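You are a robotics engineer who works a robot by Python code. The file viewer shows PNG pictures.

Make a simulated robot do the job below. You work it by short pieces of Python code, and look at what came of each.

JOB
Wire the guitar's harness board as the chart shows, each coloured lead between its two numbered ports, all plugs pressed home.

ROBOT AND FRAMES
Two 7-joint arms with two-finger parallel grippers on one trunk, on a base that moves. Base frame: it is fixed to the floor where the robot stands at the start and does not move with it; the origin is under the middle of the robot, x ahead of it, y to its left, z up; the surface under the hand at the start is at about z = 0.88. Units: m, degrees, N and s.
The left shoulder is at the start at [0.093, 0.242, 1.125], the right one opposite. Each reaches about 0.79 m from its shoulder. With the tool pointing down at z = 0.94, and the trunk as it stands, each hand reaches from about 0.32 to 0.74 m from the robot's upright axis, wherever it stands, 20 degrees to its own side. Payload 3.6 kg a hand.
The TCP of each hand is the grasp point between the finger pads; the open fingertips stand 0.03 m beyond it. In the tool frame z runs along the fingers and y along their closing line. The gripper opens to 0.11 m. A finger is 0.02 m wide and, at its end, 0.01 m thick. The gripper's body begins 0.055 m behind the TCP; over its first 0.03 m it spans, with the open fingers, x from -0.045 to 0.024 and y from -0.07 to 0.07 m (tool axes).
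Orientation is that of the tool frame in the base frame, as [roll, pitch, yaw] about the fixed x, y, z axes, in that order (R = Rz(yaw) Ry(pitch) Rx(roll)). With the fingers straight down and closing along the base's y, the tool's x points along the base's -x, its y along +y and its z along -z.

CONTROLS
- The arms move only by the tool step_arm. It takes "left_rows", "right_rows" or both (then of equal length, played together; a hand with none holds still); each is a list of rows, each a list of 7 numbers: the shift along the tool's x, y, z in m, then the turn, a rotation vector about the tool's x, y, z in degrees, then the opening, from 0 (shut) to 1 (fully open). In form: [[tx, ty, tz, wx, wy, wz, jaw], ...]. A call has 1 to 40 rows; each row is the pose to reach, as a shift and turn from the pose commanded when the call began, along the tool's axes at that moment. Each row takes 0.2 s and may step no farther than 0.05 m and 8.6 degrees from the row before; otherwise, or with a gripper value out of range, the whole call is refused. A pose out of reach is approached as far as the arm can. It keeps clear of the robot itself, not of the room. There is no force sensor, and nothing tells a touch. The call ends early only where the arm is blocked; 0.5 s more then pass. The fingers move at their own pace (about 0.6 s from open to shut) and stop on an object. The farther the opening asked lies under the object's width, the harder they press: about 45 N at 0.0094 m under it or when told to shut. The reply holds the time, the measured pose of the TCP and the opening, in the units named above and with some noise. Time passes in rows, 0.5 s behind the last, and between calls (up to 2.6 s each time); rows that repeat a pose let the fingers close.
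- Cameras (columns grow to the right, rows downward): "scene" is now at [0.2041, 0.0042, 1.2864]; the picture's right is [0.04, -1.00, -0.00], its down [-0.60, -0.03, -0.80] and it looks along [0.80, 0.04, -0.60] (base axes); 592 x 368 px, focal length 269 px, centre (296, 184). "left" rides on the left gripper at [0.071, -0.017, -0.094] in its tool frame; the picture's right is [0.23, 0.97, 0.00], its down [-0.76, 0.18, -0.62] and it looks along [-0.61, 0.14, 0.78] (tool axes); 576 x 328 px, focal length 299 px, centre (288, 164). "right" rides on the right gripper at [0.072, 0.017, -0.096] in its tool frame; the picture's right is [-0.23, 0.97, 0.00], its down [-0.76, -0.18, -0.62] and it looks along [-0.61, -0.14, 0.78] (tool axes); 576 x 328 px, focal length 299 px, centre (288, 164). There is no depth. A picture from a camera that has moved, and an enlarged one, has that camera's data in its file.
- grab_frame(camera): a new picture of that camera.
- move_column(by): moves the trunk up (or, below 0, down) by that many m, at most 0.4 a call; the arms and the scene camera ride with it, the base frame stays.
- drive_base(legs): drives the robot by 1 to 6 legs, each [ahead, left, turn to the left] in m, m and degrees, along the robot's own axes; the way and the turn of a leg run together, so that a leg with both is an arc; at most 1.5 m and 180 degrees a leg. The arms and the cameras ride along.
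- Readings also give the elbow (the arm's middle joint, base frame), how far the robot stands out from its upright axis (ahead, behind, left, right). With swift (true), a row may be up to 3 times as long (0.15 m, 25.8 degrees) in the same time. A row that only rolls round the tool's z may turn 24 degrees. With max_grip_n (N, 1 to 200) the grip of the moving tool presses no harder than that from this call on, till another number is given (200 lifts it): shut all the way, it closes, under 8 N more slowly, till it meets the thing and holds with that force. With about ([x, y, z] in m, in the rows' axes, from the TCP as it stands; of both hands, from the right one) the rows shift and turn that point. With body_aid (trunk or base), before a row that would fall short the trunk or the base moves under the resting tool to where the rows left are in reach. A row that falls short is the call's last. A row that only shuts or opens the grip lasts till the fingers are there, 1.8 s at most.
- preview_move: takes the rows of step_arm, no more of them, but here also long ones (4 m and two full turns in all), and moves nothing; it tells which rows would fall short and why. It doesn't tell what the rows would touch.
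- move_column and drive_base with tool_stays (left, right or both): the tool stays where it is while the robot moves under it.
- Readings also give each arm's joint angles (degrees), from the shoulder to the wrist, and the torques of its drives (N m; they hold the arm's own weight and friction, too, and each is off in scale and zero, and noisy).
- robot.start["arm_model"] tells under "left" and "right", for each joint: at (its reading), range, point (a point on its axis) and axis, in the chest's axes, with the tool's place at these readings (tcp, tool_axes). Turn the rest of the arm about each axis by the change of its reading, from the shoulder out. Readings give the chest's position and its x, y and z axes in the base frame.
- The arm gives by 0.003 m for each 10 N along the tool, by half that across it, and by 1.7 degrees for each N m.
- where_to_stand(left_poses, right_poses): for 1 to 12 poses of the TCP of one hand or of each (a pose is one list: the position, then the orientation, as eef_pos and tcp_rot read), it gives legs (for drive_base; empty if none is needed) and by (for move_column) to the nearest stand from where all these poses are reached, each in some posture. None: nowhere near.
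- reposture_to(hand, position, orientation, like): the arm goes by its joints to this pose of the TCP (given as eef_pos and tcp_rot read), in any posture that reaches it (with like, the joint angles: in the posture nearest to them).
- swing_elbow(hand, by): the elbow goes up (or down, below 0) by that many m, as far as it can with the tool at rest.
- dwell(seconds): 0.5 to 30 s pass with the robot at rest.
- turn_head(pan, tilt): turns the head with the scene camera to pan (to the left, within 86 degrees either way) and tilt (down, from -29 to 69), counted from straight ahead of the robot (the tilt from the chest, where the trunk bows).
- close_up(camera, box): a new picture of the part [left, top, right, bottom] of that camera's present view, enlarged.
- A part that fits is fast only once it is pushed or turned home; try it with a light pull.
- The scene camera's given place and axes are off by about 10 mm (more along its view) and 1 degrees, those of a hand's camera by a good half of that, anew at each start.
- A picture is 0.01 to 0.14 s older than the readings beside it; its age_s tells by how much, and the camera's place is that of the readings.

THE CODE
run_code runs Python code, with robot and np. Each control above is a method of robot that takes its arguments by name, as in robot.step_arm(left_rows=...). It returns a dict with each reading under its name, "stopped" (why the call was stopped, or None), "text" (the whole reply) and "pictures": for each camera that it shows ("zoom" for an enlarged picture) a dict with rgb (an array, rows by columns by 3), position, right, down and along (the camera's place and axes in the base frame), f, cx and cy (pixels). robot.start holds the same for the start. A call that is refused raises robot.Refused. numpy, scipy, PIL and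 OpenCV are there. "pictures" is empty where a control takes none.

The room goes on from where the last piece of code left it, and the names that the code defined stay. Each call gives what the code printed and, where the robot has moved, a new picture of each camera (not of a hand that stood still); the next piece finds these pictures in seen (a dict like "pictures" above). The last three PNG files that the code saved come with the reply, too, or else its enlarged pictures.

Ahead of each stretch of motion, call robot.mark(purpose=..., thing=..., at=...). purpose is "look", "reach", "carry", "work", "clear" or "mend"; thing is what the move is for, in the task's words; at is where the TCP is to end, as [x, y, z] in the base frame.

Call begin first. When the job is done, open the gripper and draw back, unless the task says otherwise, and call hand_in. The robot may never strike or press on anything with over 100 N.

Request:
begin()

```text
The code runs in /workdir/runs/start0.
time: 0.0
left_eef_pos: [0.4101, 0.027, 1.1397]
left_tcp_rot: [179.9, -0.1, 180.0]
left_width: 0.11
left_joint angles: [143.5, 16.6, -100.5, 98.9, 163.2, -105.7, 110.9]
left_joint torques: [13.19, 1.64, 5.8, -3.78, 0.06, -0.03, 0.04]
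left_elbow: [0.3278, 0.3021, 1.3282]
right_eef_pos: [0.3577, -0.3123, 1.125]
right_tcp_rot: [179.9, 0.0, -180.0]
right_width: 0.11
right_joint angles: [157.6, 69.2, -113.2, 124.2, -105.2, 130.7, -172.5]
right_joint torques: [8.27, -6.92, 5.42, -3.44, 0.08, 0.12, -0.04]
right_elbow: [0.1814, -0.5244, 1.2302]
trunk travel left (down, up): [-0.242, 0.521]
robot x, y, heading: [0.0005, 0.0003, -0.0]
stands out: [0.467, 0.27, 0.363, 0.595]
chest position: [0.0732, 0.0004, 1.1291]
chest axes: [[0.9789, 0.0, -0.2045], [0.0, 1.0, 0.0001], [0.2045, -0.0001, 0.9789]]
head pan, tilt: [2.6, 37.1]
at 0 s; pictures: scene, right, left
```

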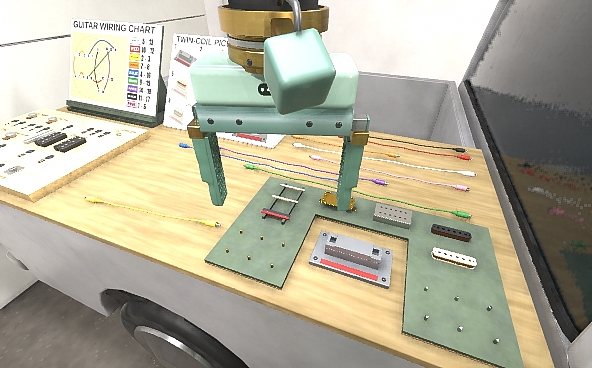

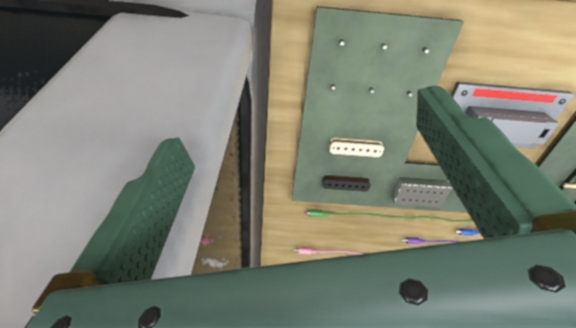

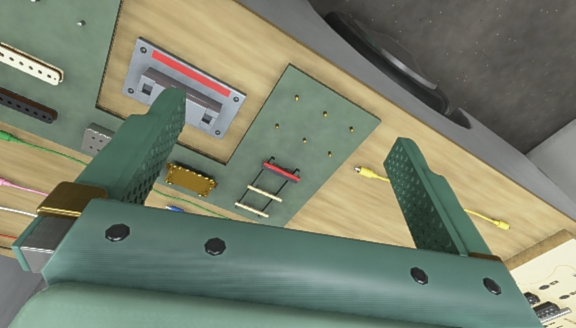

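```python
import json
print(robot.start.keys())
print(robot.start['arm_model'])
from PIL import Image
def sv(p,name):
    Image.fromarray(np.asarray(p['rgb']).astype('uint8')).save(name)
r=robot.close_up(camera='scene',box=[60,10,180,125]); sv(r['pictures']['zoom'],'a.png'); print(r['text'])
r=robot.close_up(camera='scene',box=[0,90,170,210]); sv(r['pictures']['zoom'],'b.png')
r=robot.close_up(camera='scene',box=[160,20,300,155]); sv(r['pictures']['zoom'],'c.png')
print({k:v for k,v in r['pictures']['zoom'].items() if k!='rgb'})
```

```text
dict_keys(['stopped', 'text', 'time', 'left_eef_pos', 'left_tcp_rot', 'left_width', 'left_joint angles', 'left_joint torques', 'left_elbow', 'right_eef_pos', 'right_tcp_rot', 'right_width', 'right_joint angles', 'right_joint torques', 'right_elbow', 'trunk travel left (down, up)', 'robot x, y, heading', 'stands out', 'chest position', 'chest axes', 'head pan, tilt', 'pictures', 'arm_model'])
{'left': {'at': [143.46, 16.64, -100.47, 98.87, 163.16, -105.7, 110.93], 'range': [[-66.0, 170.0], [-23.0, 147.0], [-147.0, 147.0], [2.0, 144.0], [-164.0, 164.0], [-164.0, 164.0], [-172.0, 172.0]], 'point': [[0.0194, 0.1738, 0.0001], [0.0194, 0.2419, 0.0001], [0.0727, 0.2687, 0.0722], [0.2064, 0.3038, 0.2439], [0.2446, 0.2179, 0.2664], [0.2881, 0.027, 0.2661], [0.2993, 0.027, 0.2122]], 'axis': [[0.0, -1.0, 0.0001], [-0.8038, 0.0001, 0.5949], [-0.57, -0.2865, -0.7701], [0.7595, 0.174, -0.6269], [-0.2219, 0.9751, 0.0018], [-0.8939, 0.3089, 0.3249], [-0.2035, 0.0003, 0.9791]], 'slides': [False, False, False, False, False, False, False], 'tcp': [0.3268, 0.0269, 0.08], 'tool_axes': [[-0.9791, -0.0007, -0.2035], [-0.0006, 1.0, -0.0005], [0.2035, -0.0003, -0.9791]]}, 'right': {'at': [157.58, 69.17, -113.24, 124.19, -105.24, 130.74, -172.46], 'range': [[-66.0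, 170.0], [-23.0, 147.0], [-147.0, 147.0], [2.0, 144.0], [-164.0, 164.0], [-164.0, 164.0], [-172.0, 172.0]], 'point': [[0.0194, -0.1735, 0.0002], [0.0194, -0.2415, 0.0002], [0.032, -0.329, 0.031], [0.0818, -0.5236, 0.1216], [0.1421, -0.4675, 0.1721], [0.2393, -0.3117, 0.2402], [0.2506, -0.3117, 0.1864]], 'axis': [[0.0, -1.0, 0.0001], [0.9246, -0.0001, -0.3809], [0.1354, -0.9346, 0.329], [-0.7091, 0.1405, 0.691], [0.4963, 0.7956, 0.3475], [-0.0088, 0.8583, -0.513], [0.2042, -0.0003, -0.9789]], 'slides': [False, False, False, False, False, False, False], 'tcp': [0.2781, -0.3117, 0.0542], 'tool_axes': [[-0.9789, 0.0003, -0.2042], [0.0004, 1.0, -0.0002], [0.2042, -0.0003, -0.9789]]}}
3.20 times; it has an f, cx and cy of its own
{'position': array([0.2041, 0.0042, 1.2864]), 'right': array([ 4.48e-02, -9.99e-01, -2.00e-04]), 'down': array([-0.6029, -0.0269, -0.7973]), 'along': array([ 0.7965,  0.0359, -0.6035]), 'f': 733.4, 'cx': 475.9, 'cy': 447.1, 'age_s': 0.105}
at 0 s; pictures: a.png, b.png, c.png
```

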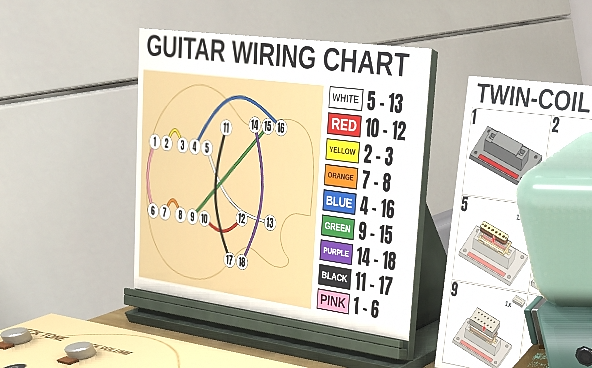

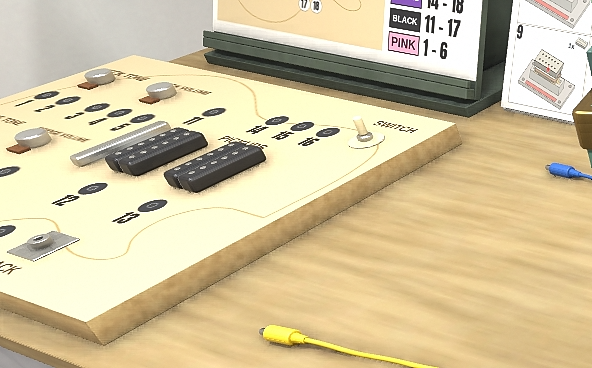

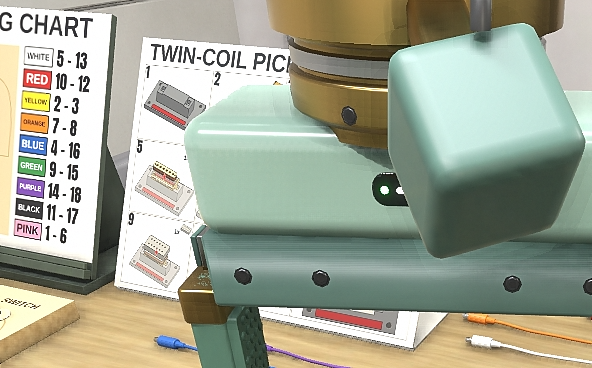

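```python
r=robot.close_up(camera='scene',box=[66,20,170,120]); sv(r['pictures']['zoom'],'a.png'); print(r['text'])
r=robot.close_up(camera='scene',box=[330,110,490,230]); sv(r['pictures']['zoom'],'b.png')
r=robot.close_up(camera='scene',box=[70,130,310,260]); sv(r['pictures']['zoom'],'c.png')
```

```text
3.68 times; it has an f, cx and cy of its own
at 0 s; pictures: a.png, b.png, c.png
```

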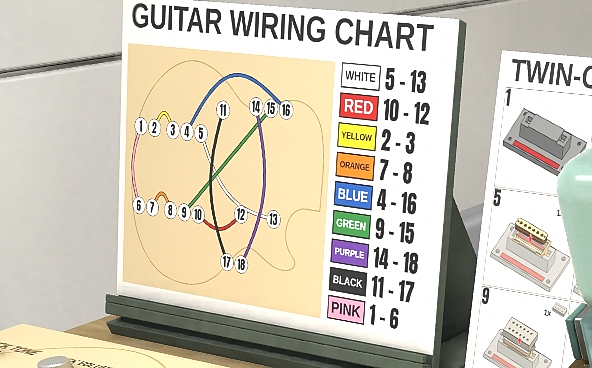

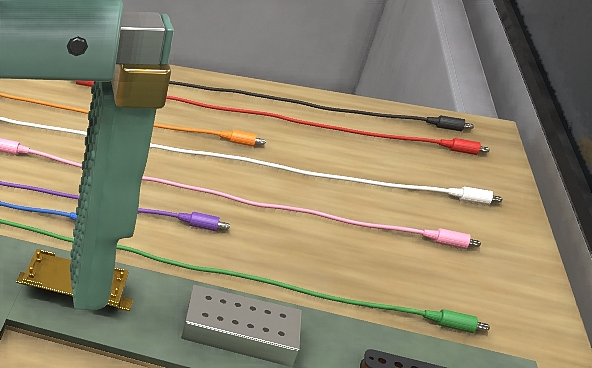

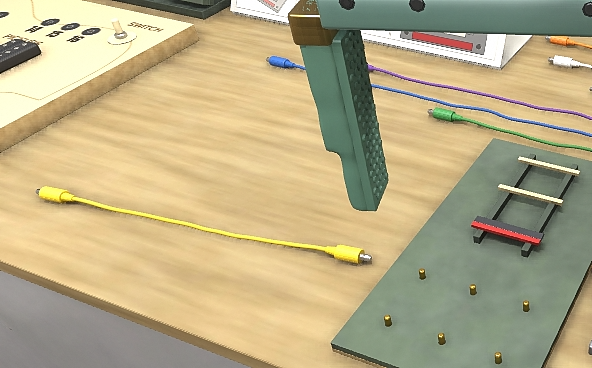

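```python
import cv2
from scipy.spatial.transform import Rotation as Rot
np.set_printoptions(precision=4,suppress=True,linewidth=160)
def ray(p,u,v):
    d=np.array(p['along'])+np.array(p['right'])*(u-p['cx'])/p['f']+np.array(p['down'])*(v-p['cy'])/p['f']
    return np.array(p['position']),d/np.linalg.norm(d)
def onz(p,u,v,z):
    o,d=ray(p,u,v); return o+d*(z-o[2])/d[2]
def proj(p,X):
    X=np.asarray(X,float)-np.array(p['position'])
    zc=X@np.array(p['along'])
    return np.stack([p['cx']+p['f']*(X@np.array(p['right']))/zc,p['cy']+p['f']*(X@np.array(p['down']))/zc],-1)
def ortho(p,z,x0,x1,y0,y1,res=0.001,grid=0.1):
    # up = +x, left = +y
    xs=np.arange(x1,x0,-res); ys=np.arange(y1,y0,-res)
    X,Y=np.meshgrid(xs,ys,indexing='ij')
    P=np.stack([X,Y,np.full_like(X,z)],-1)
    uv=proj(p,P).astype('float32')
    im=cv2.remap(np.asarray(p['rgb']).astype('uint8'),uv[...,0],uv[...,1],cv2.INTER_CUBIC)
    im[((P-np.array(p['position']))@np.array(p['along']))<0]=0
    im=np.ascontiguousarray(im)
    if grid:
        for x in np.arange(np.ceil(x0/grid)*grid,x1,grid):
            r_=int((x1-x)/res); cv2.line(im,(0,r_),(im.shape[1],r_),(0,200,255),1); cv2.putText(im,'%.2f'%x,(2,r_-2),0,0.4,(255,0,0),1)
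        for y in np.arange(np.ceil(y0/grid)*grid,y1,grid):
            c=int((y1-y)/res); cv2.line(im,(c,0),(c,im.shape[0]),(0,200,255),1); cv2.putText(im,'%.2f'%y,(c+2,12),0,0.4,(255,0,0),1)
    return im
S0=robot.start['pictures']
Image.fromarray(ortho(S0['scene'],0.88,0.1,1.4,-0.6,1.2,0.0015)).save('a.png')
Image.fromarray(ortho(S0['left'],0.88,0.1,1.4,-0.6,1.2,0.0015)).save('b.png')
Image.fromarray(ortho(S0['right'],0.88,0.1,1.4,-0.6,1.2,0.0015)).save('c.png')
for k in S0: print(k,{a:b for a,b in S0[k].items() if a!='rgb'})
```

```text
scene {'position': array([0.2041, 0.0042, 1.2864]), 'right': array([ 0.0448, -0.999 , -0.0002]), 'down': array([-0.6029, -0.0269, -0.7973]), 'along': array([ 0.7965,  0.0359, -0.6035]), 'f': 269.1, 'cx': 296.0, 'cy': 184.0, 'age_s': 0.105}
right {'position': array([ 0.286 , -0.2951,  1.2213]), 'right': array([ 0.227 ,  0.9739, -0.001 ]), 'down': array([ 0.7614, -0.1768,  0.6238]), 'along': array([ 0.6073, -0.1423, -0.7816]), 'f': 298.8, 'cx': 288.0, 'cy': 164.0, 'age_s': 0.1}
left {'position': array([0.3398, 0.0093, 1.2331]), 'right': array([-0.2292,  0.9734,  0.0012]), 'down': array([0.7619, 0.1786, 0.6227]), 'along': array([ 0.6058,  0.1436, -0.7826]), 'f': 298.8, 'cx': 288.0, 'cy': 164.0, 'age_s': 0.08}
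at 0 s; pictures: a.png, b.png, c.png
```

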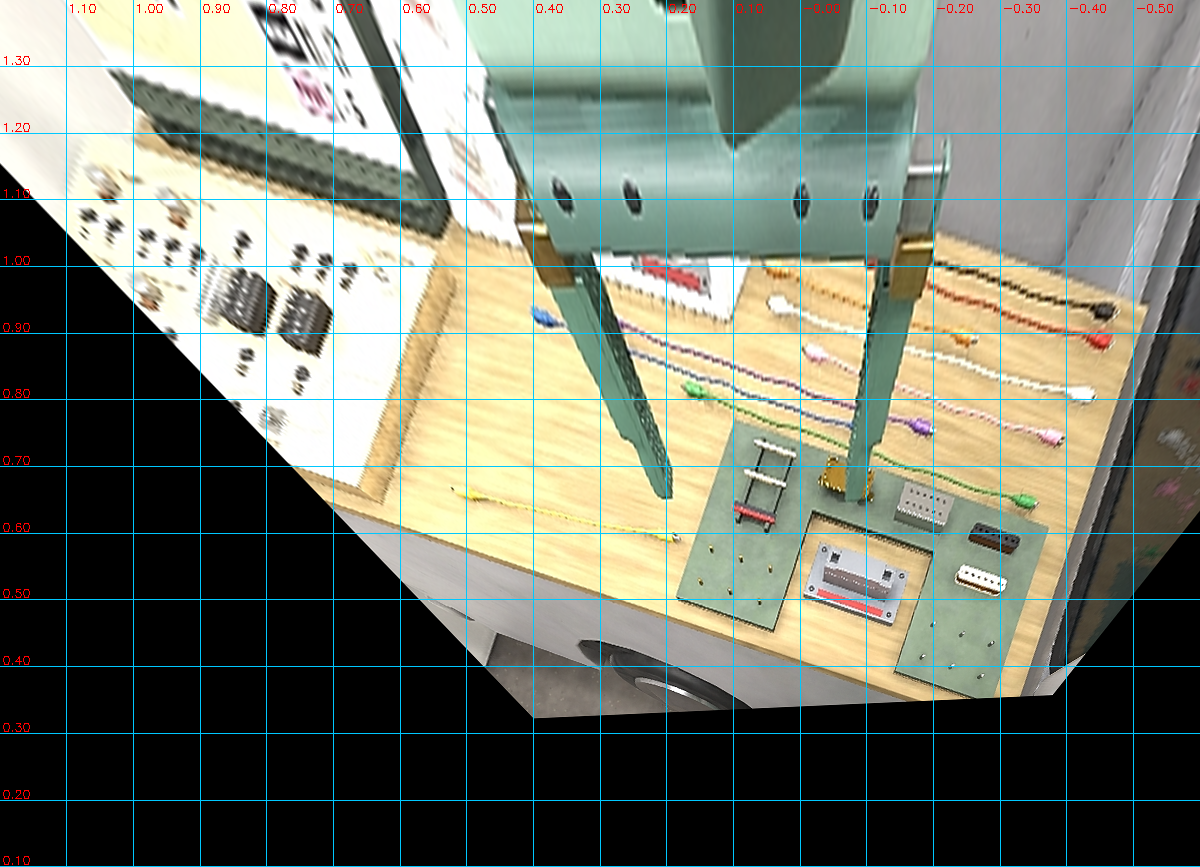

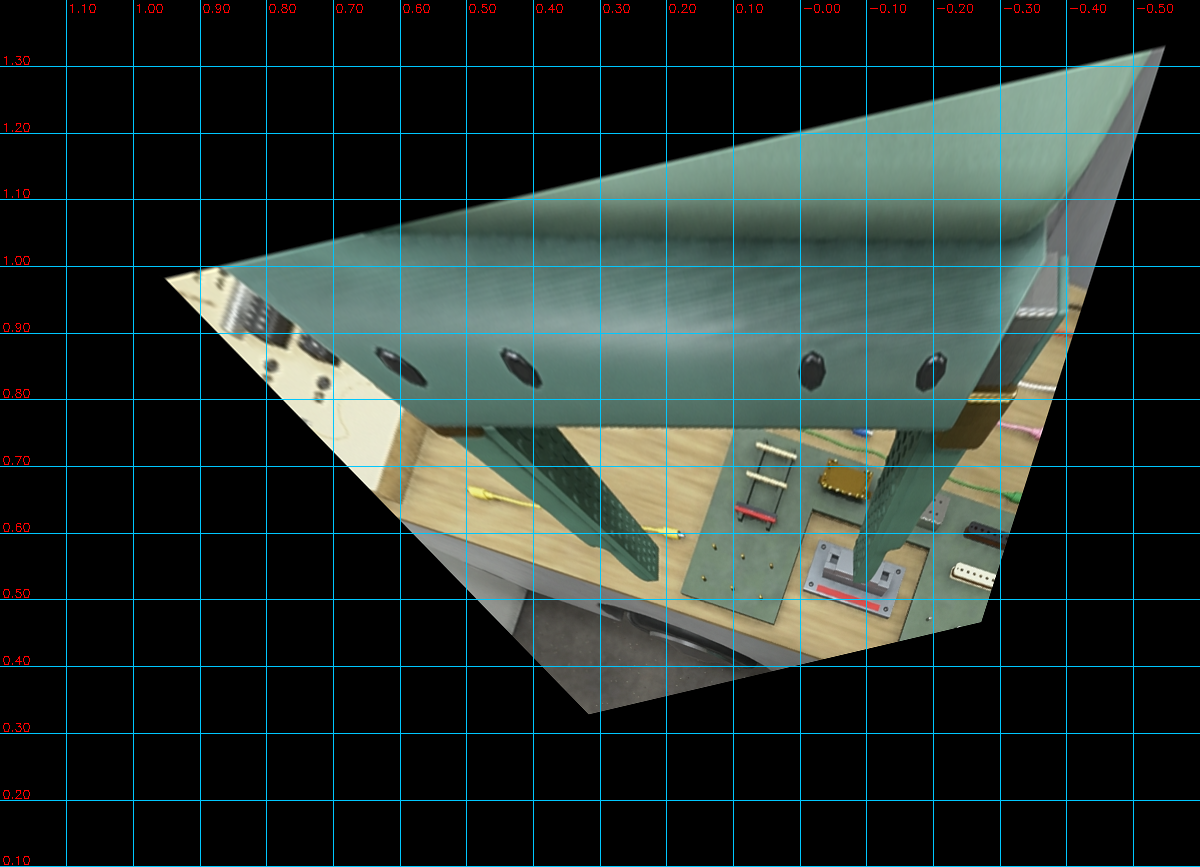

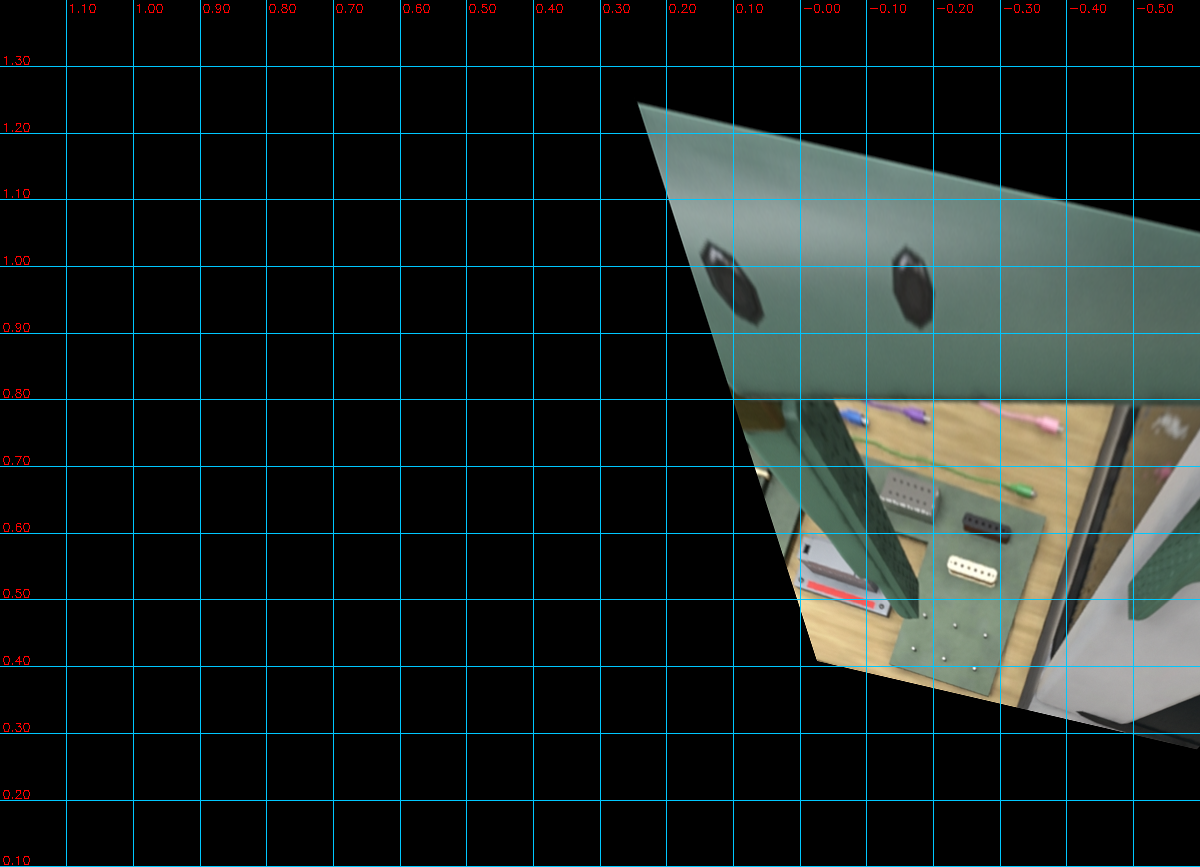

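```python
for x in [0.7,0.8,0.9,1.0]:
    for z in [0.91,0.7,0.5]:
        r=robot.where_to_stand(left_poses=[[x,0.24,z,180,0,180]])
        print(x,z,r['text'] if isinstance(r,dict) else r)
print(r)
r=robot.preview_move(left_rows=[[-0.3,0.2,0.23,0,0,0,1],[-0.35,0.2,0.23,0,0,0,1],[-0.4,0.2,0.23,0,0,0,1],[-0.5,0.2,0.23,0,0,0,1]]); print(r)
r=robot.close_up(camera='scene',box=[190,170,250,235]); sv(r['pictures']['zoom'],'a.png')
r=robot.close_up(camera='left',box=[340,125,436,190]); sv(r['pictures']['zoom'],'b.png')
r=robot.close_up(camera='scene',box=[250,10,350,120]); sv(r['pictures']['zoom'],'c.png')
```

```text
0.7 0.91 legs: [[0.15, 0.0, 0.0]]
by: 0.0
0.7 0.7 legs: [[0.075, 0.0, 0.0]]
by: -0.2
0.7 0.5 legs: [[0.075, 0.0, 0.0], [0.0, 0.0, -15.0]]
by: -0.2
0.8 0.91 legs: [[0.15, 0.075, 0.0], [0.0, 0.0, -15.0]]
by: -0.1
0.8 0.7 legs: [[0.15, 0.075, 0.0], [0.0, 0.0, -15.0]]
by: -0.1
0.8 0.5 legs: [[0.15, 0.15, 0.0], [0.0, 0.0, -15.0]]
by: -0.2
0.9 0.91 legs: [[0.225, 0.3, 0.0], [0.0, 0.0, -30.0]]
by: -0.1
0.9 0.7 legs: [[0.15, 0.15, 0.0], [0.0, 0.0, -30.0]]
by: -0.2
0.9 0.5 legs: [[0.225, 0.3, 0.0], [0.0, 0.0, -60.0]]
by: -0.2
1.0 0.91 legs: [[0.225, 0.3, 0.0], [0.0, 0.0, -60.0]]
by: -0.1
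1.0 0.7 legs: [[0.225, 0.3, 0.0], [0.0, 0.0, -60.0]]
by: -0.2
1.0 0.5 legs: [[0.225, 0.3, 0.0], [0.0, 0.0, -60.0]]
by: -0.2
{'stopped': None, 'text': 'legs: [[0.225, 0.3, 0.0], [0.0, 0.0, -60.0]]\nby: -0.2', 'legs': [[0.225, 0.3, 0.0], [0.0, 0.0, -60.0]], 'by': -0.2, 'pictures': {}}
{'stopped': None, 'text': 'left hand would fall short: row 1, 2, 3, 4 (row 1: the arm is stretched; short by 0.02 m and 0.0 degrees; no clear posture reaches the last pose from here; it does with the base 0.3 m ahead and 0.0 to the left; with body_aid the robot looks for a place from which the rows are in reach)', 'left hand would fall short': 'row 1, 2, 3, 4 (row 1: the arm is stretched; short by 0.02 m and 0.0 degrees; no clear posture reaches the last pose from here; it does with the base 0.3 m ahead and 0.0 to the left; with body_aid the robot looks for a place from which the rows are in reach)', 'pictures': {}}
at 0 s; pictures: scene, a.png, b.png, c.png
```

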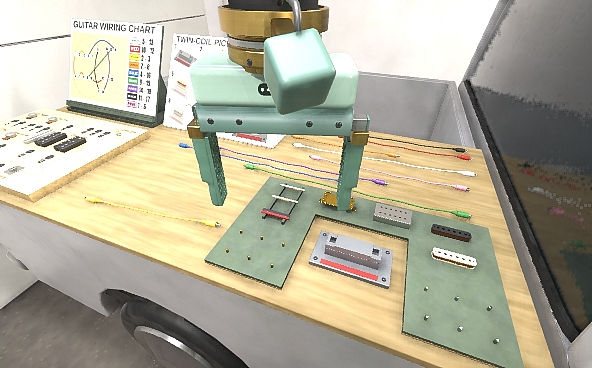

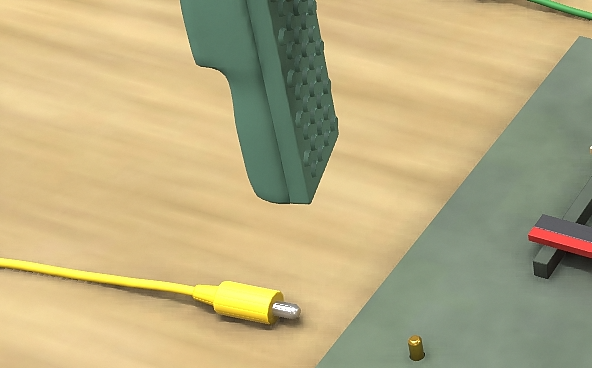

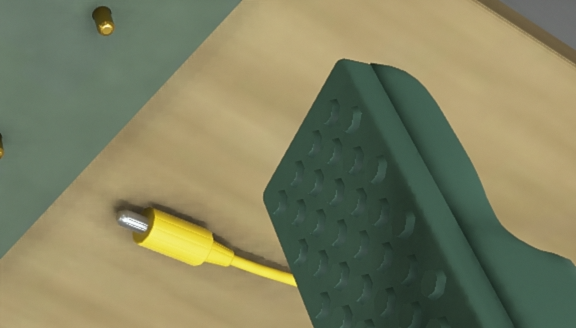

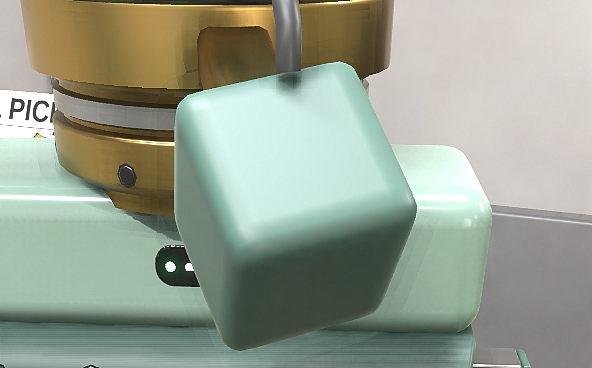

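```python
robot.mark(purpose='look',thing='harness board',at=[0.41,0.027,1.14])
r=robot.turn_head(pan=52,tilt=33); print(r['text'])
S1=robot.grab_frame(camera='scene')['pictures']['scene']
Image.fromarray(ortho(S1,0.88,0.0,1.5,0,1.8,0.0015)).save('a.png')
```

```text
time: 1.6
left_eef_pos: [0.4101, 0.027, 1.1397]
left_tcp_rot: [179.9, -0.1, 180.0]
left_width: 0.11
left_joint angles: [143.5, 16.6, -100.5, 98.9, 163.2, -105.7, 110.9]
left_joint torques: [12.96, 1.65, 5.76, -3.75, 0.05, -0.02, 0.02]
left_elbow: [0.3278, 0.3021, 1.3282]
right_eef_pos: [0.3577, -0.3123, 1.125]
right_tcp_rot: [179.9, 0.0, -180.0]
right_width: 0.11
right_joint angles: [157.6, 69.2, -113.2, 124.2, -105.2, 130.7, -172.5]
right_joint torques: [8.12, -7.25, 5.47, -3.49, 0.06, 0.13, -0.02]
right_elbow: [0.1814, -0.5244, 1.2302]
trunk travel left (down, up): [-0.242, 0.521]
robot x, y, heading: [0.0005, 0.0003, -0.0]
stands out: [0.467, 0.27, 0.363, 0.595]
chest position: [0.0732, 0.0004, 1.1291]
chest axes: [[0.9789, 0.0, -0.2045], [0.0, 1.0, 0.0001], [0.2045, -0.0001, 0.9789]]
head pan, tilt: [51.9, 33.0]
at 2 s; pictures: scene, a.png
```

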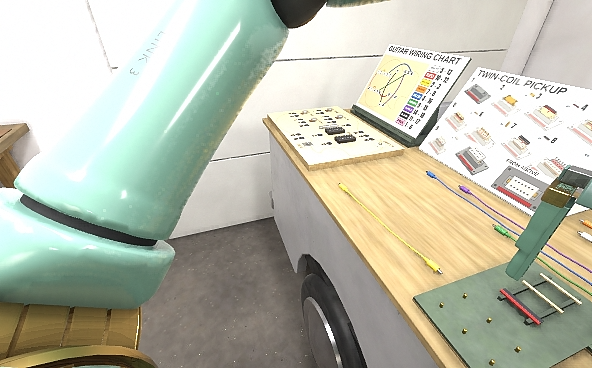

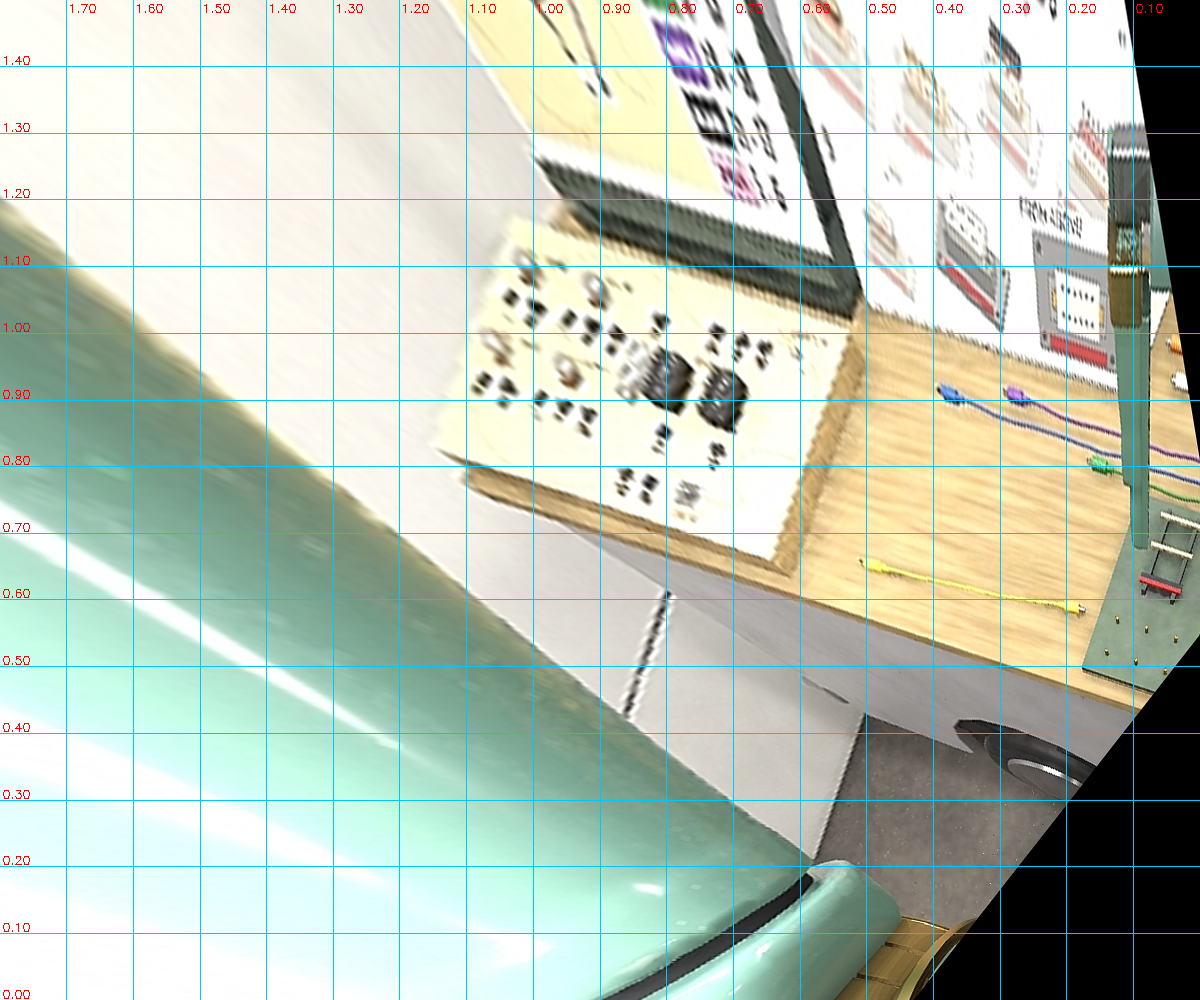

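```python
th=np.radians(-18.3)
nB=np.array([np.cos(th),np.sin(th),0]); tB=np.array([-np.sin(th),np.cos(th),0]); up=np.array([0,0,1.])
def uvz(X): X=np.asarray(X); return np.stack([X@nB,X@tB,X[...,2]],-1)
def xyz(u,v,z): return u*nB+v*tB+z*up
for px in [(172,238),(272,217),(330,368),(297,270)]:
    print(px,uvz(onz(S1,*px,0)))
for px in [(263,120),(440,368),(300,172)]:
    print(px,uvz(onz(S1,*px,0.88)))
print(S1['position'],S1['along'])
def rpy(R): return list(Rot.from_matrix(R).as_euler('xyz',degrees=True))
def pickR(t,a):
    # t: horizontal tip direction; a>0: tip toward camera side
    a=np.radians(a); s=np.sign(a)
    z=np.cos(a)*t-abs(np.sin(a))*up
    x=s*(abs(np.sin(a))*t+np.cos(a)*up)
    return np.stack([x,np.cross(z,x),z],1)
for nm,(u,v,sg) in dict(blackR=(1.03,-0.135,-1),blackL=(1.03,0.3,1),redR=(0.986,-0.144,-1),orangeR=(0.926,0.05,-1),whiteR=(0.898,-0.142,-1),pinkR=(0.825,-0.12,-1),greenR=(0.72,-0.11,-1)).items():
  for a in [40,-40,90,-90]:
    R=pickR(sg*tB,a); P=xyz(u,v,0.888)-0.028*R[:,2]
    for h in ['left','right']:
        r=robot.where_to_stand(**{h+'_poses':[list(P)+rpy(R)]})
        if r.get('legs') is None: print(nm,a,h,None); continue
        L=np.array(r['legs']).reshape(-1,3).sum(0)
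        print(nm,a,h,uvz([L[0],L[1],0])[:2],L[2]+18.3,r['by'])
r=robot.close_up(camera='scene',box=[260,90,410,180]); sv(r['pictures']['zoom'],'a.png')
r=robot.close_up(camera='scene',box=[410,50,592,240]); sv(r['pictures']['zoom'],'b.png')
```

```text
(172, 238) [-0.2057  1.6547  0.    ]
(272, 217) [0.4866 1.6374 0.    ]
(330, 368) [0.4532 0.5857 0.    ]
(297, 270) [0.4963 1.1204 0.    ]
(263, 120) [0.3873 1.2664 0.88  ]
(440, 368) [0.3785 0.2236 0.88  ]
(300, 172) [0.3829 0.7851 0.88  ]
[0.168  0.0799 1.2935] [ 0.5165  0.6601 -0.5455]
blackR 40 left None
blackR 40 right None
blackR -40 left None
blackR -40 right None
blackR 90 left None
blackR 90 right None
blackR -90 left None
blackR -90 right None
blackL 40 left None
blackL 40 right None
blackL -40 left None
blackL -40 right None
blackL 90 left None
blackL 90 right None
blackL -90 left None
blackL -90 right None
redR 40 left [0.1424 0.0471] -71.7 -0.1
redR 40 right None
redR -40 left [0.1424 0.0471] -71.7 -0.1
redR -40 right None
redR 90 left None
redR 90 right None
redR -90 left None
redR -90 right None
orangeR 40 left [0.1424 0.0471] -41.7 -0.1
orangeR 40 right [0.1189 0.1183] 48.3 -0.2
orangeR -40 left [0.1424 0.0471] -41.7 -0.1
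orangeR -40 right [0.1189 0.1183] 48.3 -0.2
orangeR 90 left [0.1424 0.0471] -41.7 -0.1
orangeR 90 right [0.1424 0.0471] 48.3 -0.1
orangeR -90 left [0.1424 0.0471] -41.7 -0.1
orangeR -90 right [0.1424 0.0471] 48.3 -0.1
whiteR 40 left [0.1424 0.0471] -71.7 -0.1
whiteR 40 right [0.1424 0.0471] 48.3 -0.1
whiteR -40 left [0.1424 0.0471] -71.7 -0.1
whiteR -40 right [0.1424 0.0471] 48.3 -0.1
whiteR 90 left [ 0.1419 -0.1901] -41.7 -0.1
whiteR 90 right [0.1424 0.0471] 48.3 -0.1
whiteR -90 left [ 0.1419 -0.1901] -41.7 -0.1
whiteR -90 right [0.1424 0.0471] 48.3 -0.1
pinkR 40 left [0.1424 0.0471] -41.7 0.0
pinkR 40 right [0.1424 0.0471] 33.3 -0.1
pinkR -40 left [0.1424 0.0471] -41.7 0.0
pinkR -40 right [0.1424 0.0471] 33.3 -0.1
pinkR 90 left [ 0.1183 -0.1189] -41.7 -0.1
pinkR 90 right [0.1424 0.0471] 33.3 0.0
pinkR -90 left [ 0.1183 -0.1189] -41.7 -0.1
pinkR -90 right [0.1424 0.0471] 33.3 0.0
greenR 40 left [ 0.1183 -0.1189] 3.3000000000000007 -0.1
greenR 40 right [0.1424 0.0471] 18.3 0.0
greenR -40 left [ 0.1183 -0.1189] 3.3000000000000007 -0.1
greenR -40 right [0.1424 0.0471] 18.3 0.0
greenR 90 left [ 0.1183 -0.1189] -11.7 -0.1
greenR 90 right [ 0.0948 -0.0477] 18.3 0.0
greenR -90 left [ 0.1183 -0.1189] -11.7 -0.1
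greenR -90 right [ 0.0948 -0.0477] 18.3 0.0
at 2 s; pictures: scene, a.png, b.png
```

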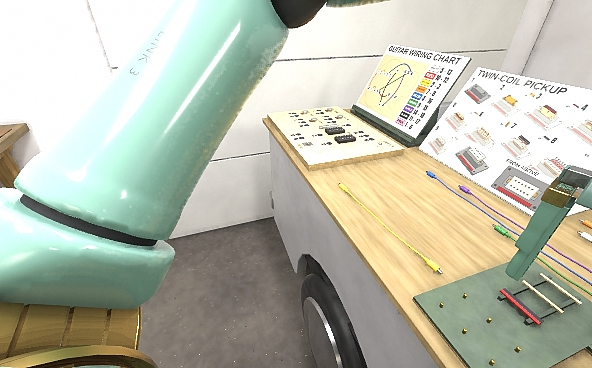

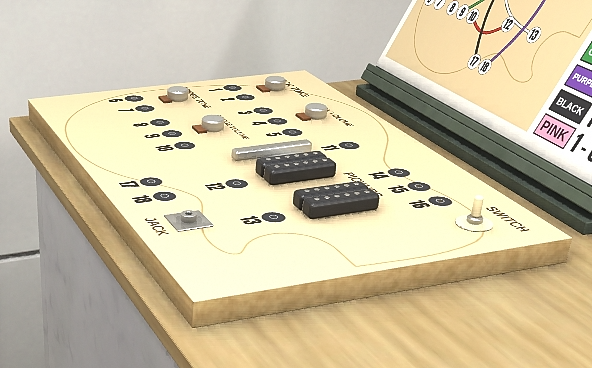

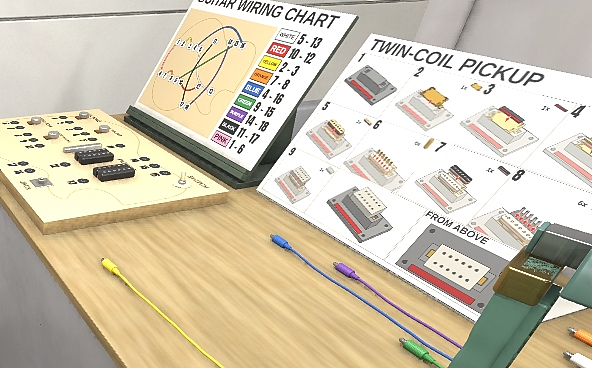

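```python
def orthoB(p,z,u0,u1,v0,v1,res=0.001,grid=0.05):
    us=np.arange(u1,u0,-res); vs=np.arange(v1,v0,-res)
    U,V=np.meshgrid(us,vs,indexing='ij')
    P=U[...,None]*nB+V[...,None]*tB+z*up
    uv=proj(p,P).astype('float32')
    im=np.ascontiguousarray(cv2.remap(np.asarray(p['rgb']).astype('uint8'),uv[...,0],uv[...,1],cv2.INTER_CUBIC))
    im[((P-np.array(p['position']))@np.array(p['along']))<0]=0
    if grid:
        ov=im.copy()
        for x in np.arange(np.ceil(u0/grid)*grid,u1,grid):
            r_=int(round((u1-x)/res)); cv2.line(ov,(0,r_),(im.shape[1],r_),(0,160,255),1)
        for y in np.arange(np.ceil(v0/grid)*grid,v1,grid):
            c=int(round((v1-y)/res)); cv2.line(ov,(c,0),(c,im.shape[0]),(0,160,255),1)
        im=cv2.addWeighted(im,0.6,ov,0.4,0)
        for x in np.arange(np.ceil(u0/grid)*grid,u1,grid): cv2.putText(im,'%.2f'%x,(2,int((u1-x)/res)-2),0,0.4,(255,0,0),1)
        for y in np.arange(np.ceil(v0/grid)*grid,v1,grid): cv2.putText(im,'%.2f'%y,(int((v1-y)/res)+2,12),0,0.4,(255,0,0),1)
    return im
def zoom(cam,box): return robot.close_up(camera=cam,box=[float(b) for b in box])['pictures']['zoom']
Zb=zoom('scene',[260,90,410,180])
Image.fromarray(orthoB(Zb,0.90,0.35,0.80,0.72,1.3,0.0006)).save('a.png')
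Zp=zoom('scene',[410,50,592,240])
print('poster base',uvz(onz(Zp,256,189,0.88)),uvz(onz(Zp,490,322,0.88)))
o,d=ray(Zp,372,35); 
for s in np.arange(0.8,1.3,0.05): print(uvz(o+s*d))
Zy=zoom('scene',[400,245,460,285]); sv(Zy,'b.png')
```

```text
poster base [0.839  0.8023 0.88  ] [0.8457 0.3982 0.88  ]
[0.7586 0.6156 1.1783]
[0.7976 0.646  1.1711]
[0.8366 0.6764 1.1639]
[0.8756 0.7069 1.1567]
[0.9146 0.7373 1.1494]
[0.9536 0.7677 1.1422]
[0.9927 0.7982 1.135 ]
[1.0317 0.8286 1.1278]
[1.0707 0.859  1.1206]
[1.1097 0.8895 1.1134]
at 2 s; pictures: a.png, b.png
```

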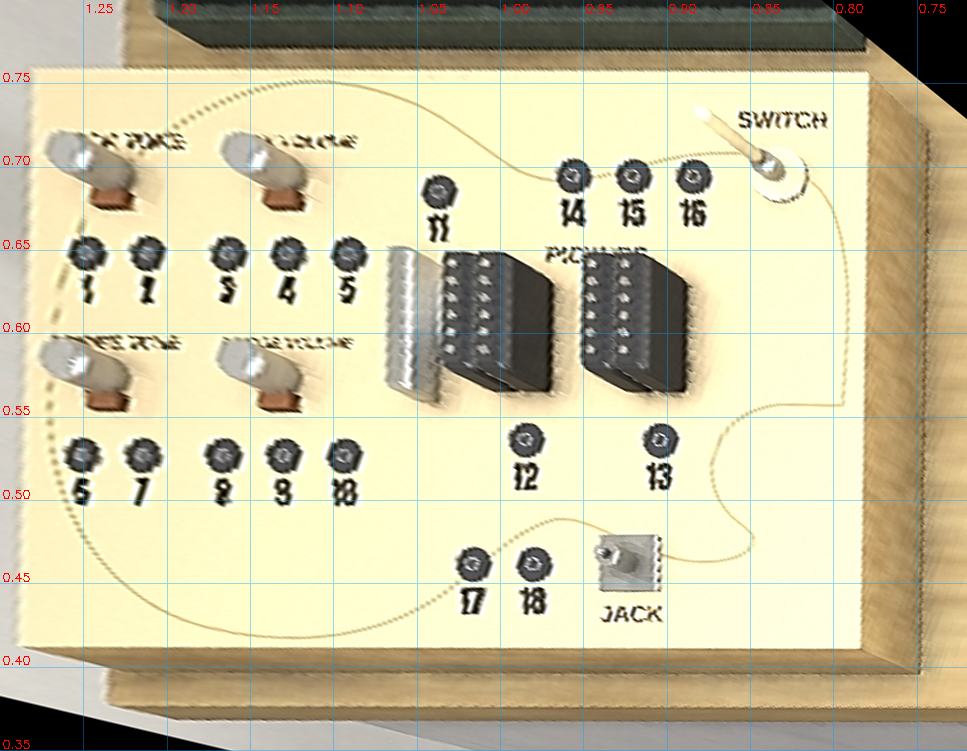

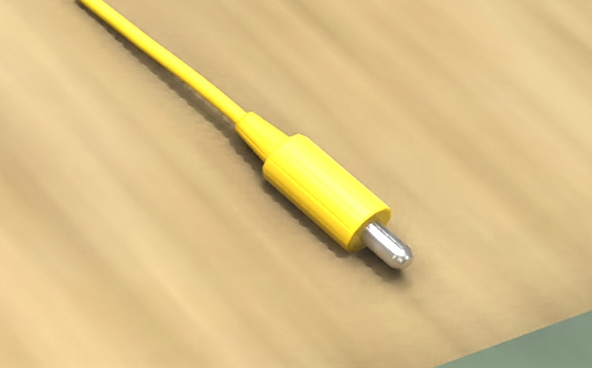

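```python
from scipy.optimize import least_squares
AM=robot.start['arm_model']
def rod(ax,ang):
    x,y,z=ax; K=np.array([[0,-z,y],[z,0,-x],[-y,x,0]]); return np.eye(3)+np.sin(ang)*K+(1-np.cos(ang))*(K@K)
class Arm:
    def __init__(s,h):
        m=AM[h]; s.h=h; s.q0=np.array(m['at']); s.rng=np.array(m['range']); s.p=np.array(m['point']); a=np.array(m['axis']); s.a=a/np.linalg.norm(a,axis=1)[:,None]
        s.tcp=np.array(m['tcp']); s.R0=Rot.from_matrix(np.array(m['tool_axes']).T).as_matrix()
    def fk(s,q,full=False):
        R=np.eye(3); t=np.zeros(3); P=[];A=[]
        for i in range(7):
            P.append(R@s.p[i]+t); A.append(R@s.a[i])
            Ri=rod(s.a[i],np.radians(q[i]-s.q0[i])); t=t+R@(s.p[i]-Ri@s.p[i]); R=R@Ri
        p=R@s.tcp+t; Rt=R@s.R0
        return (p,Rt,np.array(P),np.array(A)) if full else (p,Rt)
    def ik(s,p,R,q,it=60,null=None,margin=2):
        q=np.array(q,float); lo=s.rng[:,0]+margin; hi=s.rng[:,1]-margin
        for k in range(it):
            pp,RR,P,A=s.fk(q,True)
            e=np.r_[p-pp,0.2*Rot.from_matrix(R@RR.T).as_rotvec()]
            J=np.vstack([np.cross(A,pp-P).T,0.2*A.T])
            if np.linalg.norm(e)<2e-5 and (null is None or k>15): break
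            Ji=J.T@np.linalg.inv(J@J.T+1e-4*np.eye(6))
            dq=Ji@e
            if null is not None and k<it-10: dq+=(np.eye(7)-Ji@J)@null(q)
            m=np.abs(dq).max()
            if m>0.4: dq*=0.4/m
            q=np.clip(q+np.degrees(dq),lo,hi)
        return q,np.linalg.norm(e)
    def marg(s,q): return np.minimum(q-s.rng[:,0],s.rng[:,1]-q)
ARM={h:Arm(h) for h in ['left','right']}
for h in ARM:
    p,R,P,A=ARM[h].fk(np.zeros(7),True); print(h,'zero pose',p,'\n',R,'\n',P,'\n',A)
CR=np.array(robot.start['chest axes']).T; CP=np.array(robot.start['chest position'])
for h in ARM:
    p,R=ARM[h].fk(robot.start[h+'_joint angles']); print(CR@p+CP,rpy(CR@R))
# plug size
def d3(p,a,b,z): return np.linalg.norm(onz(p,*a,z)-onz(p,*b,z))
print('tip',d3(Zy,(368,230),(409,264),0.887),'body',d3(Zy,(283,154),(368,230),0.887),'relief',d3(Zy,(241,117),(283,154),0.887))
D=(onz(Zy,330,195,0.887)-Zy['position'])@Zy['along']
print('dia',np.hypot(304-263,135-176)*D/Zy['f'],np.hypot(391-350,208-250)*D/Zy['f'],'pin',np.hypot(395-380,238-255)*D/Zy['f'],'cable',10*D/Zy['f'])
```

```text
left zero pose [ 0.0202  0.2418 -0.7901] 
 [[-1.      0.0001  0.0007]
 [ 0.0001  1.     -0.0001]
 [-0.0007 -0.0001 -1.    ]] 
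 [[ 0.0194  0.1738  0.0001]
 [ 0.0194  0.2419  0.0001]
 [ 0.0195  0.2419 -0.0935]
 [ 0.0488  0.2419 -0.312 ]
 [ 0.0198  0.2419 -0.4042]
 [ 0.02    0.2419 -0.6   ]
 [ 0.0201  0.2419 -0.655 ]] 
 [[ 0.     -1.      0.0001]
 [ 1.      0.      0.0006]
 [-0.0006  0.      1.    ]
 [ 0.0001 -1.      0.    ]
 [-0.0007  0.      1.    ]
 [-0.0004 -0.8659  0.5002]
 [-0.0007  0.0001  1.    ]]
right zero pose [ 0.0198 -0.2414 -0.7898] 
 [[-1.     -0.0002  0.0005]
 [-0.0002  1.      0.0001]
 [-0.0005  0.0001 -1.    ]] 
 [[ 0.0194 -0.1735  0.0002]
 [ 0.0194 -0.2415  0.0002]
 [ 0.0195 -0.2415 -0.0934]
 [ 0.0488 -0.2415 -0.3118]
 [ 0.0197 -0.2415 -0.4039]
 [ 0.0198 -0.2415 -0.5998]
 [ 0.0198 -0.2415 -0.6548]] 
 [[ 0.     -1.      0.0001]
 [-1.     -0.0001 -0.0005]
 [ 0.0006 -0.     -1.    ]
 [ 0.0001 -1.     -0.    ]
 [ 0.0006  0.     -1.    ]
 [ 0.0004 -0.8659 -0.5003]
 [ 0.0005  0.0001 -1.    ]]
[0.4092 0.0272 1.1405] [np.float64(179.95556609240168), np.float64(-0.0712448528118756), np.float64(179.97740182176454)]
[ 0.3565 -0.3112  1.1255] [np.float64(179.95682568417683), np.float64(0.0417127257959613), np.float64(-179.94655071592788)]
tip 0.00945155855063732 body 0.02150352967166384 relief 0.011041893571398047
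dia 0.011876338660048323 0.012022044517032614 pin 0.0046437120100723955 cable 0.002048253561509299
at 2 s; pictures: none, as the robot has not moved
```

```python
ex,ey,ez=np.eye(3)
def toolR(t,n,a):
    # t: plug tip direction, n: camera-side normal ; a: angle between tool z and tip
    a=np.radians(a); z=np.cos(a)*t-np.sin(a)*n; x=np.sin(a)*t+np.cos(a)*n
    return np.stack([x,np.cross(z,x),z],1)
rng=np.random.default_rng(0)
def enum(h,p,R,CP=CP,CR=CR,n=150):
    A=ARM[h]; pc=CR.T@(p-CP); Rc=CR.T@R; out=[]
    for i in range(n):
        q=rng.uniform(A.rng[:,0],A.rng[:,1]); q,e=A.ik(pc,Rc,q)
        if e<1e-3:
            P=A.fk(q,True)[2]; el=CR@P[3]+CP
            out.append(np.r_[q,A.marg(q).min(),el*100])
    out=np.array(out)
    if len(out)==0: return out
    return out[np.lexsort((out[:,-1],np.sign(out[:,5])))]
np.set_printoptions(precision=0,suppress=True)
for nm,P,R in [('pick far',np.array([0.615,0.245,0.886]),toolR(ey,ez,35)),('pick near',np.array([0.45,0.15,0.886]),toolR(ey,ez,35)),('ins',np.array([0.6,0.1,0.912]),toolR(-ez,-ex,35))]:
    o=enum('left',P-0.025*R[:,2],R); print(nm,len(o)); print(o[::max(1,len(o)//18)])
np.set_printoptions(precision=4,suppress=True)
```

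```text
pick far 53
[[  63.  -14.  -12.   53.    6. -152.  -30.    9.   35.   16.   96.]
 [  63.  -17.   -7.   53.   -4. -146.  -36.    6.   34.   15.   96.]
 [  64.  -10.  -20.   53.   25. -162.  -17.    2.   35.   18.   96.]
 [  64.  -10.  -20.   53.   25. -162.  -17.    2.   35.   18.   96.]
 [  62.  -20.    0.   53.  -18. -139.  -43.    3.   34.   14.   96.]
 [  92.    7.  -97.   53.  120. -162.   23.    2.   40.   25.  107.]
 [  92.    7.  -97.   53.  120. -162.   23.    2.   40.   25.  107.]
 [  92.    7.  -97.   53.  120. -162.   23.    2.   40.   25.  107.]
 [  93.    7.  -98.   53.  120. -161.   22.    3.   40.   25.  107.]
 [  99.    5. -113.   53.  122. -144.   13.   20.   40.   25.  110.]
 [ 111.   -4. -145.   53.  136. -117.   -3.    2.   40.   20.  115.]
 [  64.  -11.  -20.   53.   60.  161.   18.    3.   35.   18.   96.]
 [  64.  -10.  -20.   53.   60.  162.   18.    2.   35.   18.   96.]
 [  64.  -10.  -20.   53.   60.  162.   18.    2.   35.   18.   96.]
 [  64.  -10.  -20.   53.   60.  162.   18.    2.   35.   18.   96.]
 [  64.  -10.  -20.   53.   60.  162.   18.    2.   35.   18.   96.]
 [  62.  -21.    2.   53.   55.  137.   32.    2.   34.   13.   96.]
 [  62.  -21.    2.   53.   55.  137.   32.    2.   34.   13.   96.]
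 [  62.  -21.    2.   53.   55.  137.   32.    2.   34.   13.   96.]
 [  92.    7.  -97.   53.  155.  162.   58.    2.   40.   25.  107.]
 [ 102.    4. -119.   53. -162.  139.   84.    2.   41.   24.  111.]
 [ 102.    4. -119.   53. -162.  139.   84.    2.   41.   24.  111.]
 [ 102.    4. -119.   53. -162.  139.   84.    2.   41.   24.  111.]
 [ 102.    4. -119.   53. -162.  139.   84.    2.   41.   24.  111.]
 [ 105.    3. -126.   53. -151.  133.   89.   13.   41.   23.  112.]
 [ 111.   -4. -145.   53. -122.  117.   99.    2.   40.   20.  115.]
 [ 111.   -4. -145.   53. -122.  117.   99.    2.   40.   20.  115.]]
pick near 30
[[ 108.    2. -118.   91.  162. -159.   66.    2.   40.   23.  114.]
 [ 108.    2. -118.   91.  162. -159.   66.    2.   40.   23.  114.]
 [ 108.    2. -118.   91.  162. -159.   66.    2.   40.   23.  114.]
 [ 108.    2. -118.   91.  162. -159.   66.    2.   40.   23.  114.]
 [ 108.    2. -118.   91.  162. -159.   66.    2.   40.   23.  114.]
 [ 108.    2. -118.   91.  162. -159.   66.    2.   40.   23.  114.]
 [ 110.    0. -122.   91.  157. -150.   58.    7.   40.   22.  116.]
 [ 111.   -0. -123.   91.  156. -147.   55.    8.   40.   22.  116.]
 [ 114.   -2. -126.   91.  153. -139.   49.   11.   40.   21.  117.]
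 [ 116.   -4. -129.   91.  152. -134.   44.   12.   40.   20.  118.]
 [ 118.   -5. -132.   91.  151. -130.   41.   13.   39.   19.  119.]
 [ 122.   -9. -137.   91.  151. -121.   34.   10.   39.   17.  121.]
 [ 125.  -12. -141.   91.  151. -115.   29.    6.   38.   16.  122.]
 [ 127.  -15. -144.   91.  152. -109.   24.    3.   37.   14.  123.]
 [ 128.  -16. -145.   91.  152. -108.   23.    2.   37.   14.  123.]
 [ 128.  -16. -145.   91.  152. -108.   23.    2.   37.   14.  123.]
 [ 107.    2. -118.   91. -161.  162.  104.    2.   41.   23.  114.]
 [ 107.    2. -118.   91. -161.  162.  104.    2.   41.   23.  114.]
 [ 107.    2. -118.   91. -161.  162.  104.    2.   41.   23.  114.]
 [ 107.    2. -118.   91. -161.  162.  104.    2.   41.   23.  114.]
 [ 107.    2. -118.   91. -160.  161.  105.    3.   40.   23.  114.]
 [ 107.    2. -118.   91. -159.  161.  105.    3.   40.   23.  114.]
 [ 107.    2. -118.   91. -159.  161.  105.    3.   40.   23.  114.]
 [ 109.    1. -120.   91. -151.  153.  111.   11.   40.   22.  115.]
 [ 109.    1. -120.   91. -150.  153.  112.   11.   40.   22.  115.]
 [ 112.   -1. -124.   91. -140.  145.  118.   19.   40.   21.  116.]
 [ 114.   -2. -126.   91. -135.  140.  121.   21.   40.   21.  117.]
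 [ 115.   -3. -128.   91. -130.  136.  124.   19.   40.   20.  118.]
 [ 121.   -8. -135.   91. -115.  123.  130.   12.   39.   18.  121.]
 [ 121.   -9. -136.   91. -113.  122.  131.   11.   39.   18.  121.]]
ins 68
[[  45.  -13.  -16.  105.   36. -134.   62.   10.   28.   16.   89.]
 [  43.  -21.   -9.  105.   25. -130.   50.    2.   27.   13.   89.]
 [  43.  -21.   -9.  105.   25. -130.   50.    2.   27.   13.   89.]
 [  43.  -21.   -9.  105.   25. -130.   50.    2.   27.   13.   89.]
 [  43.  -21.   -9.  105.   25. -130.   50.    2.   27.   13.   89.]
 [  43.  -21.   -9.  105.   25. -130.   50.    2.   27.   13.   89.]
 [  51.    3.  -30.  105.   57. -137.   83.   26.   31.   24.   90.]
 [  58.   12.  -40.  105.   66. -133.   93.   31.   33.   29.   93.]
 [  68.   21.  -55.  105.   73. -123.  100.   39.   35.   33.   97.]
 [ 107.   28. -104.  105.   81.  -86.  110.   39.   38.   37.  115.]
 [ 111.   28. -108.  105.   81.  -82.  111.   39.   38.   36.  116.]
 [ 130.   17. -133.  105.   83.  -58.  114.   14.   37.   31.  125.]
 [ 138.    8. -145.  105.   83.  -43.  117.    2.   36.   27.  129.]
 [  45.  -11.  -18.  105.  118.  136.  144.   12.   28.   18.   89.]
 [  46.  -10.  -18.  105.  119.  136.  144.   13.   29.   18.   89.]
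 [  43.  -18.  -12.  105.  113.  132.  138.    5.   27.   14.   89.]
 [  93.   30.  -86.  105. -162.  100. -134.    2.   38.   37.  108.]
 [  93.   30.  -86.  105. -162.  100. -134.    2.   38.   37.  108.]
 [  93.   30.  -86.  105. -162.  100. -134.    2.   38.   37.  108.]
 [ 100.   30.  -95.  105. -155.   93. -127.    9.   38.   37.  111.]
 [ 112.   27. -110.  105. -144.   81. -115.   20.   38.   36.  117.]
 [ 122.   23. -122.  105. -136.   70. -106.   25.   38.   34.  121.]
 [ 136.   11. -142.  105. -122.   48.  -89.    5.   36.   28.  128.]]
at 2 s; pictures: none, as the robot has not moved
```

```python
import time
def nullf(A):
    lo,hi=A.rng[:,0],A.rng[:,1]
    def f(q):
        g=np.exp(-(q-lo)/12)-np.exp(-(hi-q)/12)
        n=np.linalg.norm(g)
        return 0.12*g/max(n,0.05)
    return f
def best(h,p,R,q,CP=CP,CR=CR):
    A=ARM[h]; q,e=A.ik(CR.T@(p-CP),CR.T@R,q,it=50,null=nullf(A),margin=0.5)
    return q,e,A.marg(q).min()
qL=np.array([105,5,-115,60,125,-135,15.])
t0=time.time()
for e_ in [35,45]:
  for dz in [0,0.15]:
    print('e',e_,'dz',dz)
    for ur in [0.45,0.55,0.6,0.65,0.68]:
        row=[]
        for vr in [0.15,0.2,0.25,0.3,0.35,0.4,0.45,0.5]:
            R=toolR(ey,ez,e_); q,e,m=best('left',np.array([ur,vr,0.886])-0.025*R[:,2],R,qL,CP+dz*ez)
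            row.append('%4.0f'%m if e<1e-3 else '   -')
        print(ur,' '.join(row))
print(time.time()-t0)
```

```text
e 35 dz 0
0.45   12   17   17   17   16   17   20   22
0.55   17   21   22   23   24   27   28   31
0.6   12   22   24   26   28   30   33   36
0.65    -    -   21   29   32   35   39   44
0.68    -    -    -    -   11   21   20    -
e 35 dz 0.15
0.45   20   23   23   24   27   28   31   36
0.55   11   22   29   31   33   36   40   46
0.6    -    -   19   30   38   44   45   41
0.65    -    -    -    -    -    -    -    -
0.68    -    -    -    -    -    -    -    -
e 45 dz 0
0.45   19   23   24   23   24   26   26   29
0.55   24   29   29   30   31   32   34   37
0.6   19   28   30   32   33   35   38   41
0.65    -   17   28   34   36   39   43   44
0.68    -    -    -   16   27   28   25    9
e 45 dz 0.15
0.45   28   30   31   32   33   36   39   45
0.55   20   29   35   37   40   43   47   53
0.6    -   19   29   37   44   48   51   47
0.65    -    -    -    -    -    -    -    -
0.68    -    -    -    -    -    -    -    -
6.697616338729858
at 2 s; pictures: none, as the robot has not moved
```

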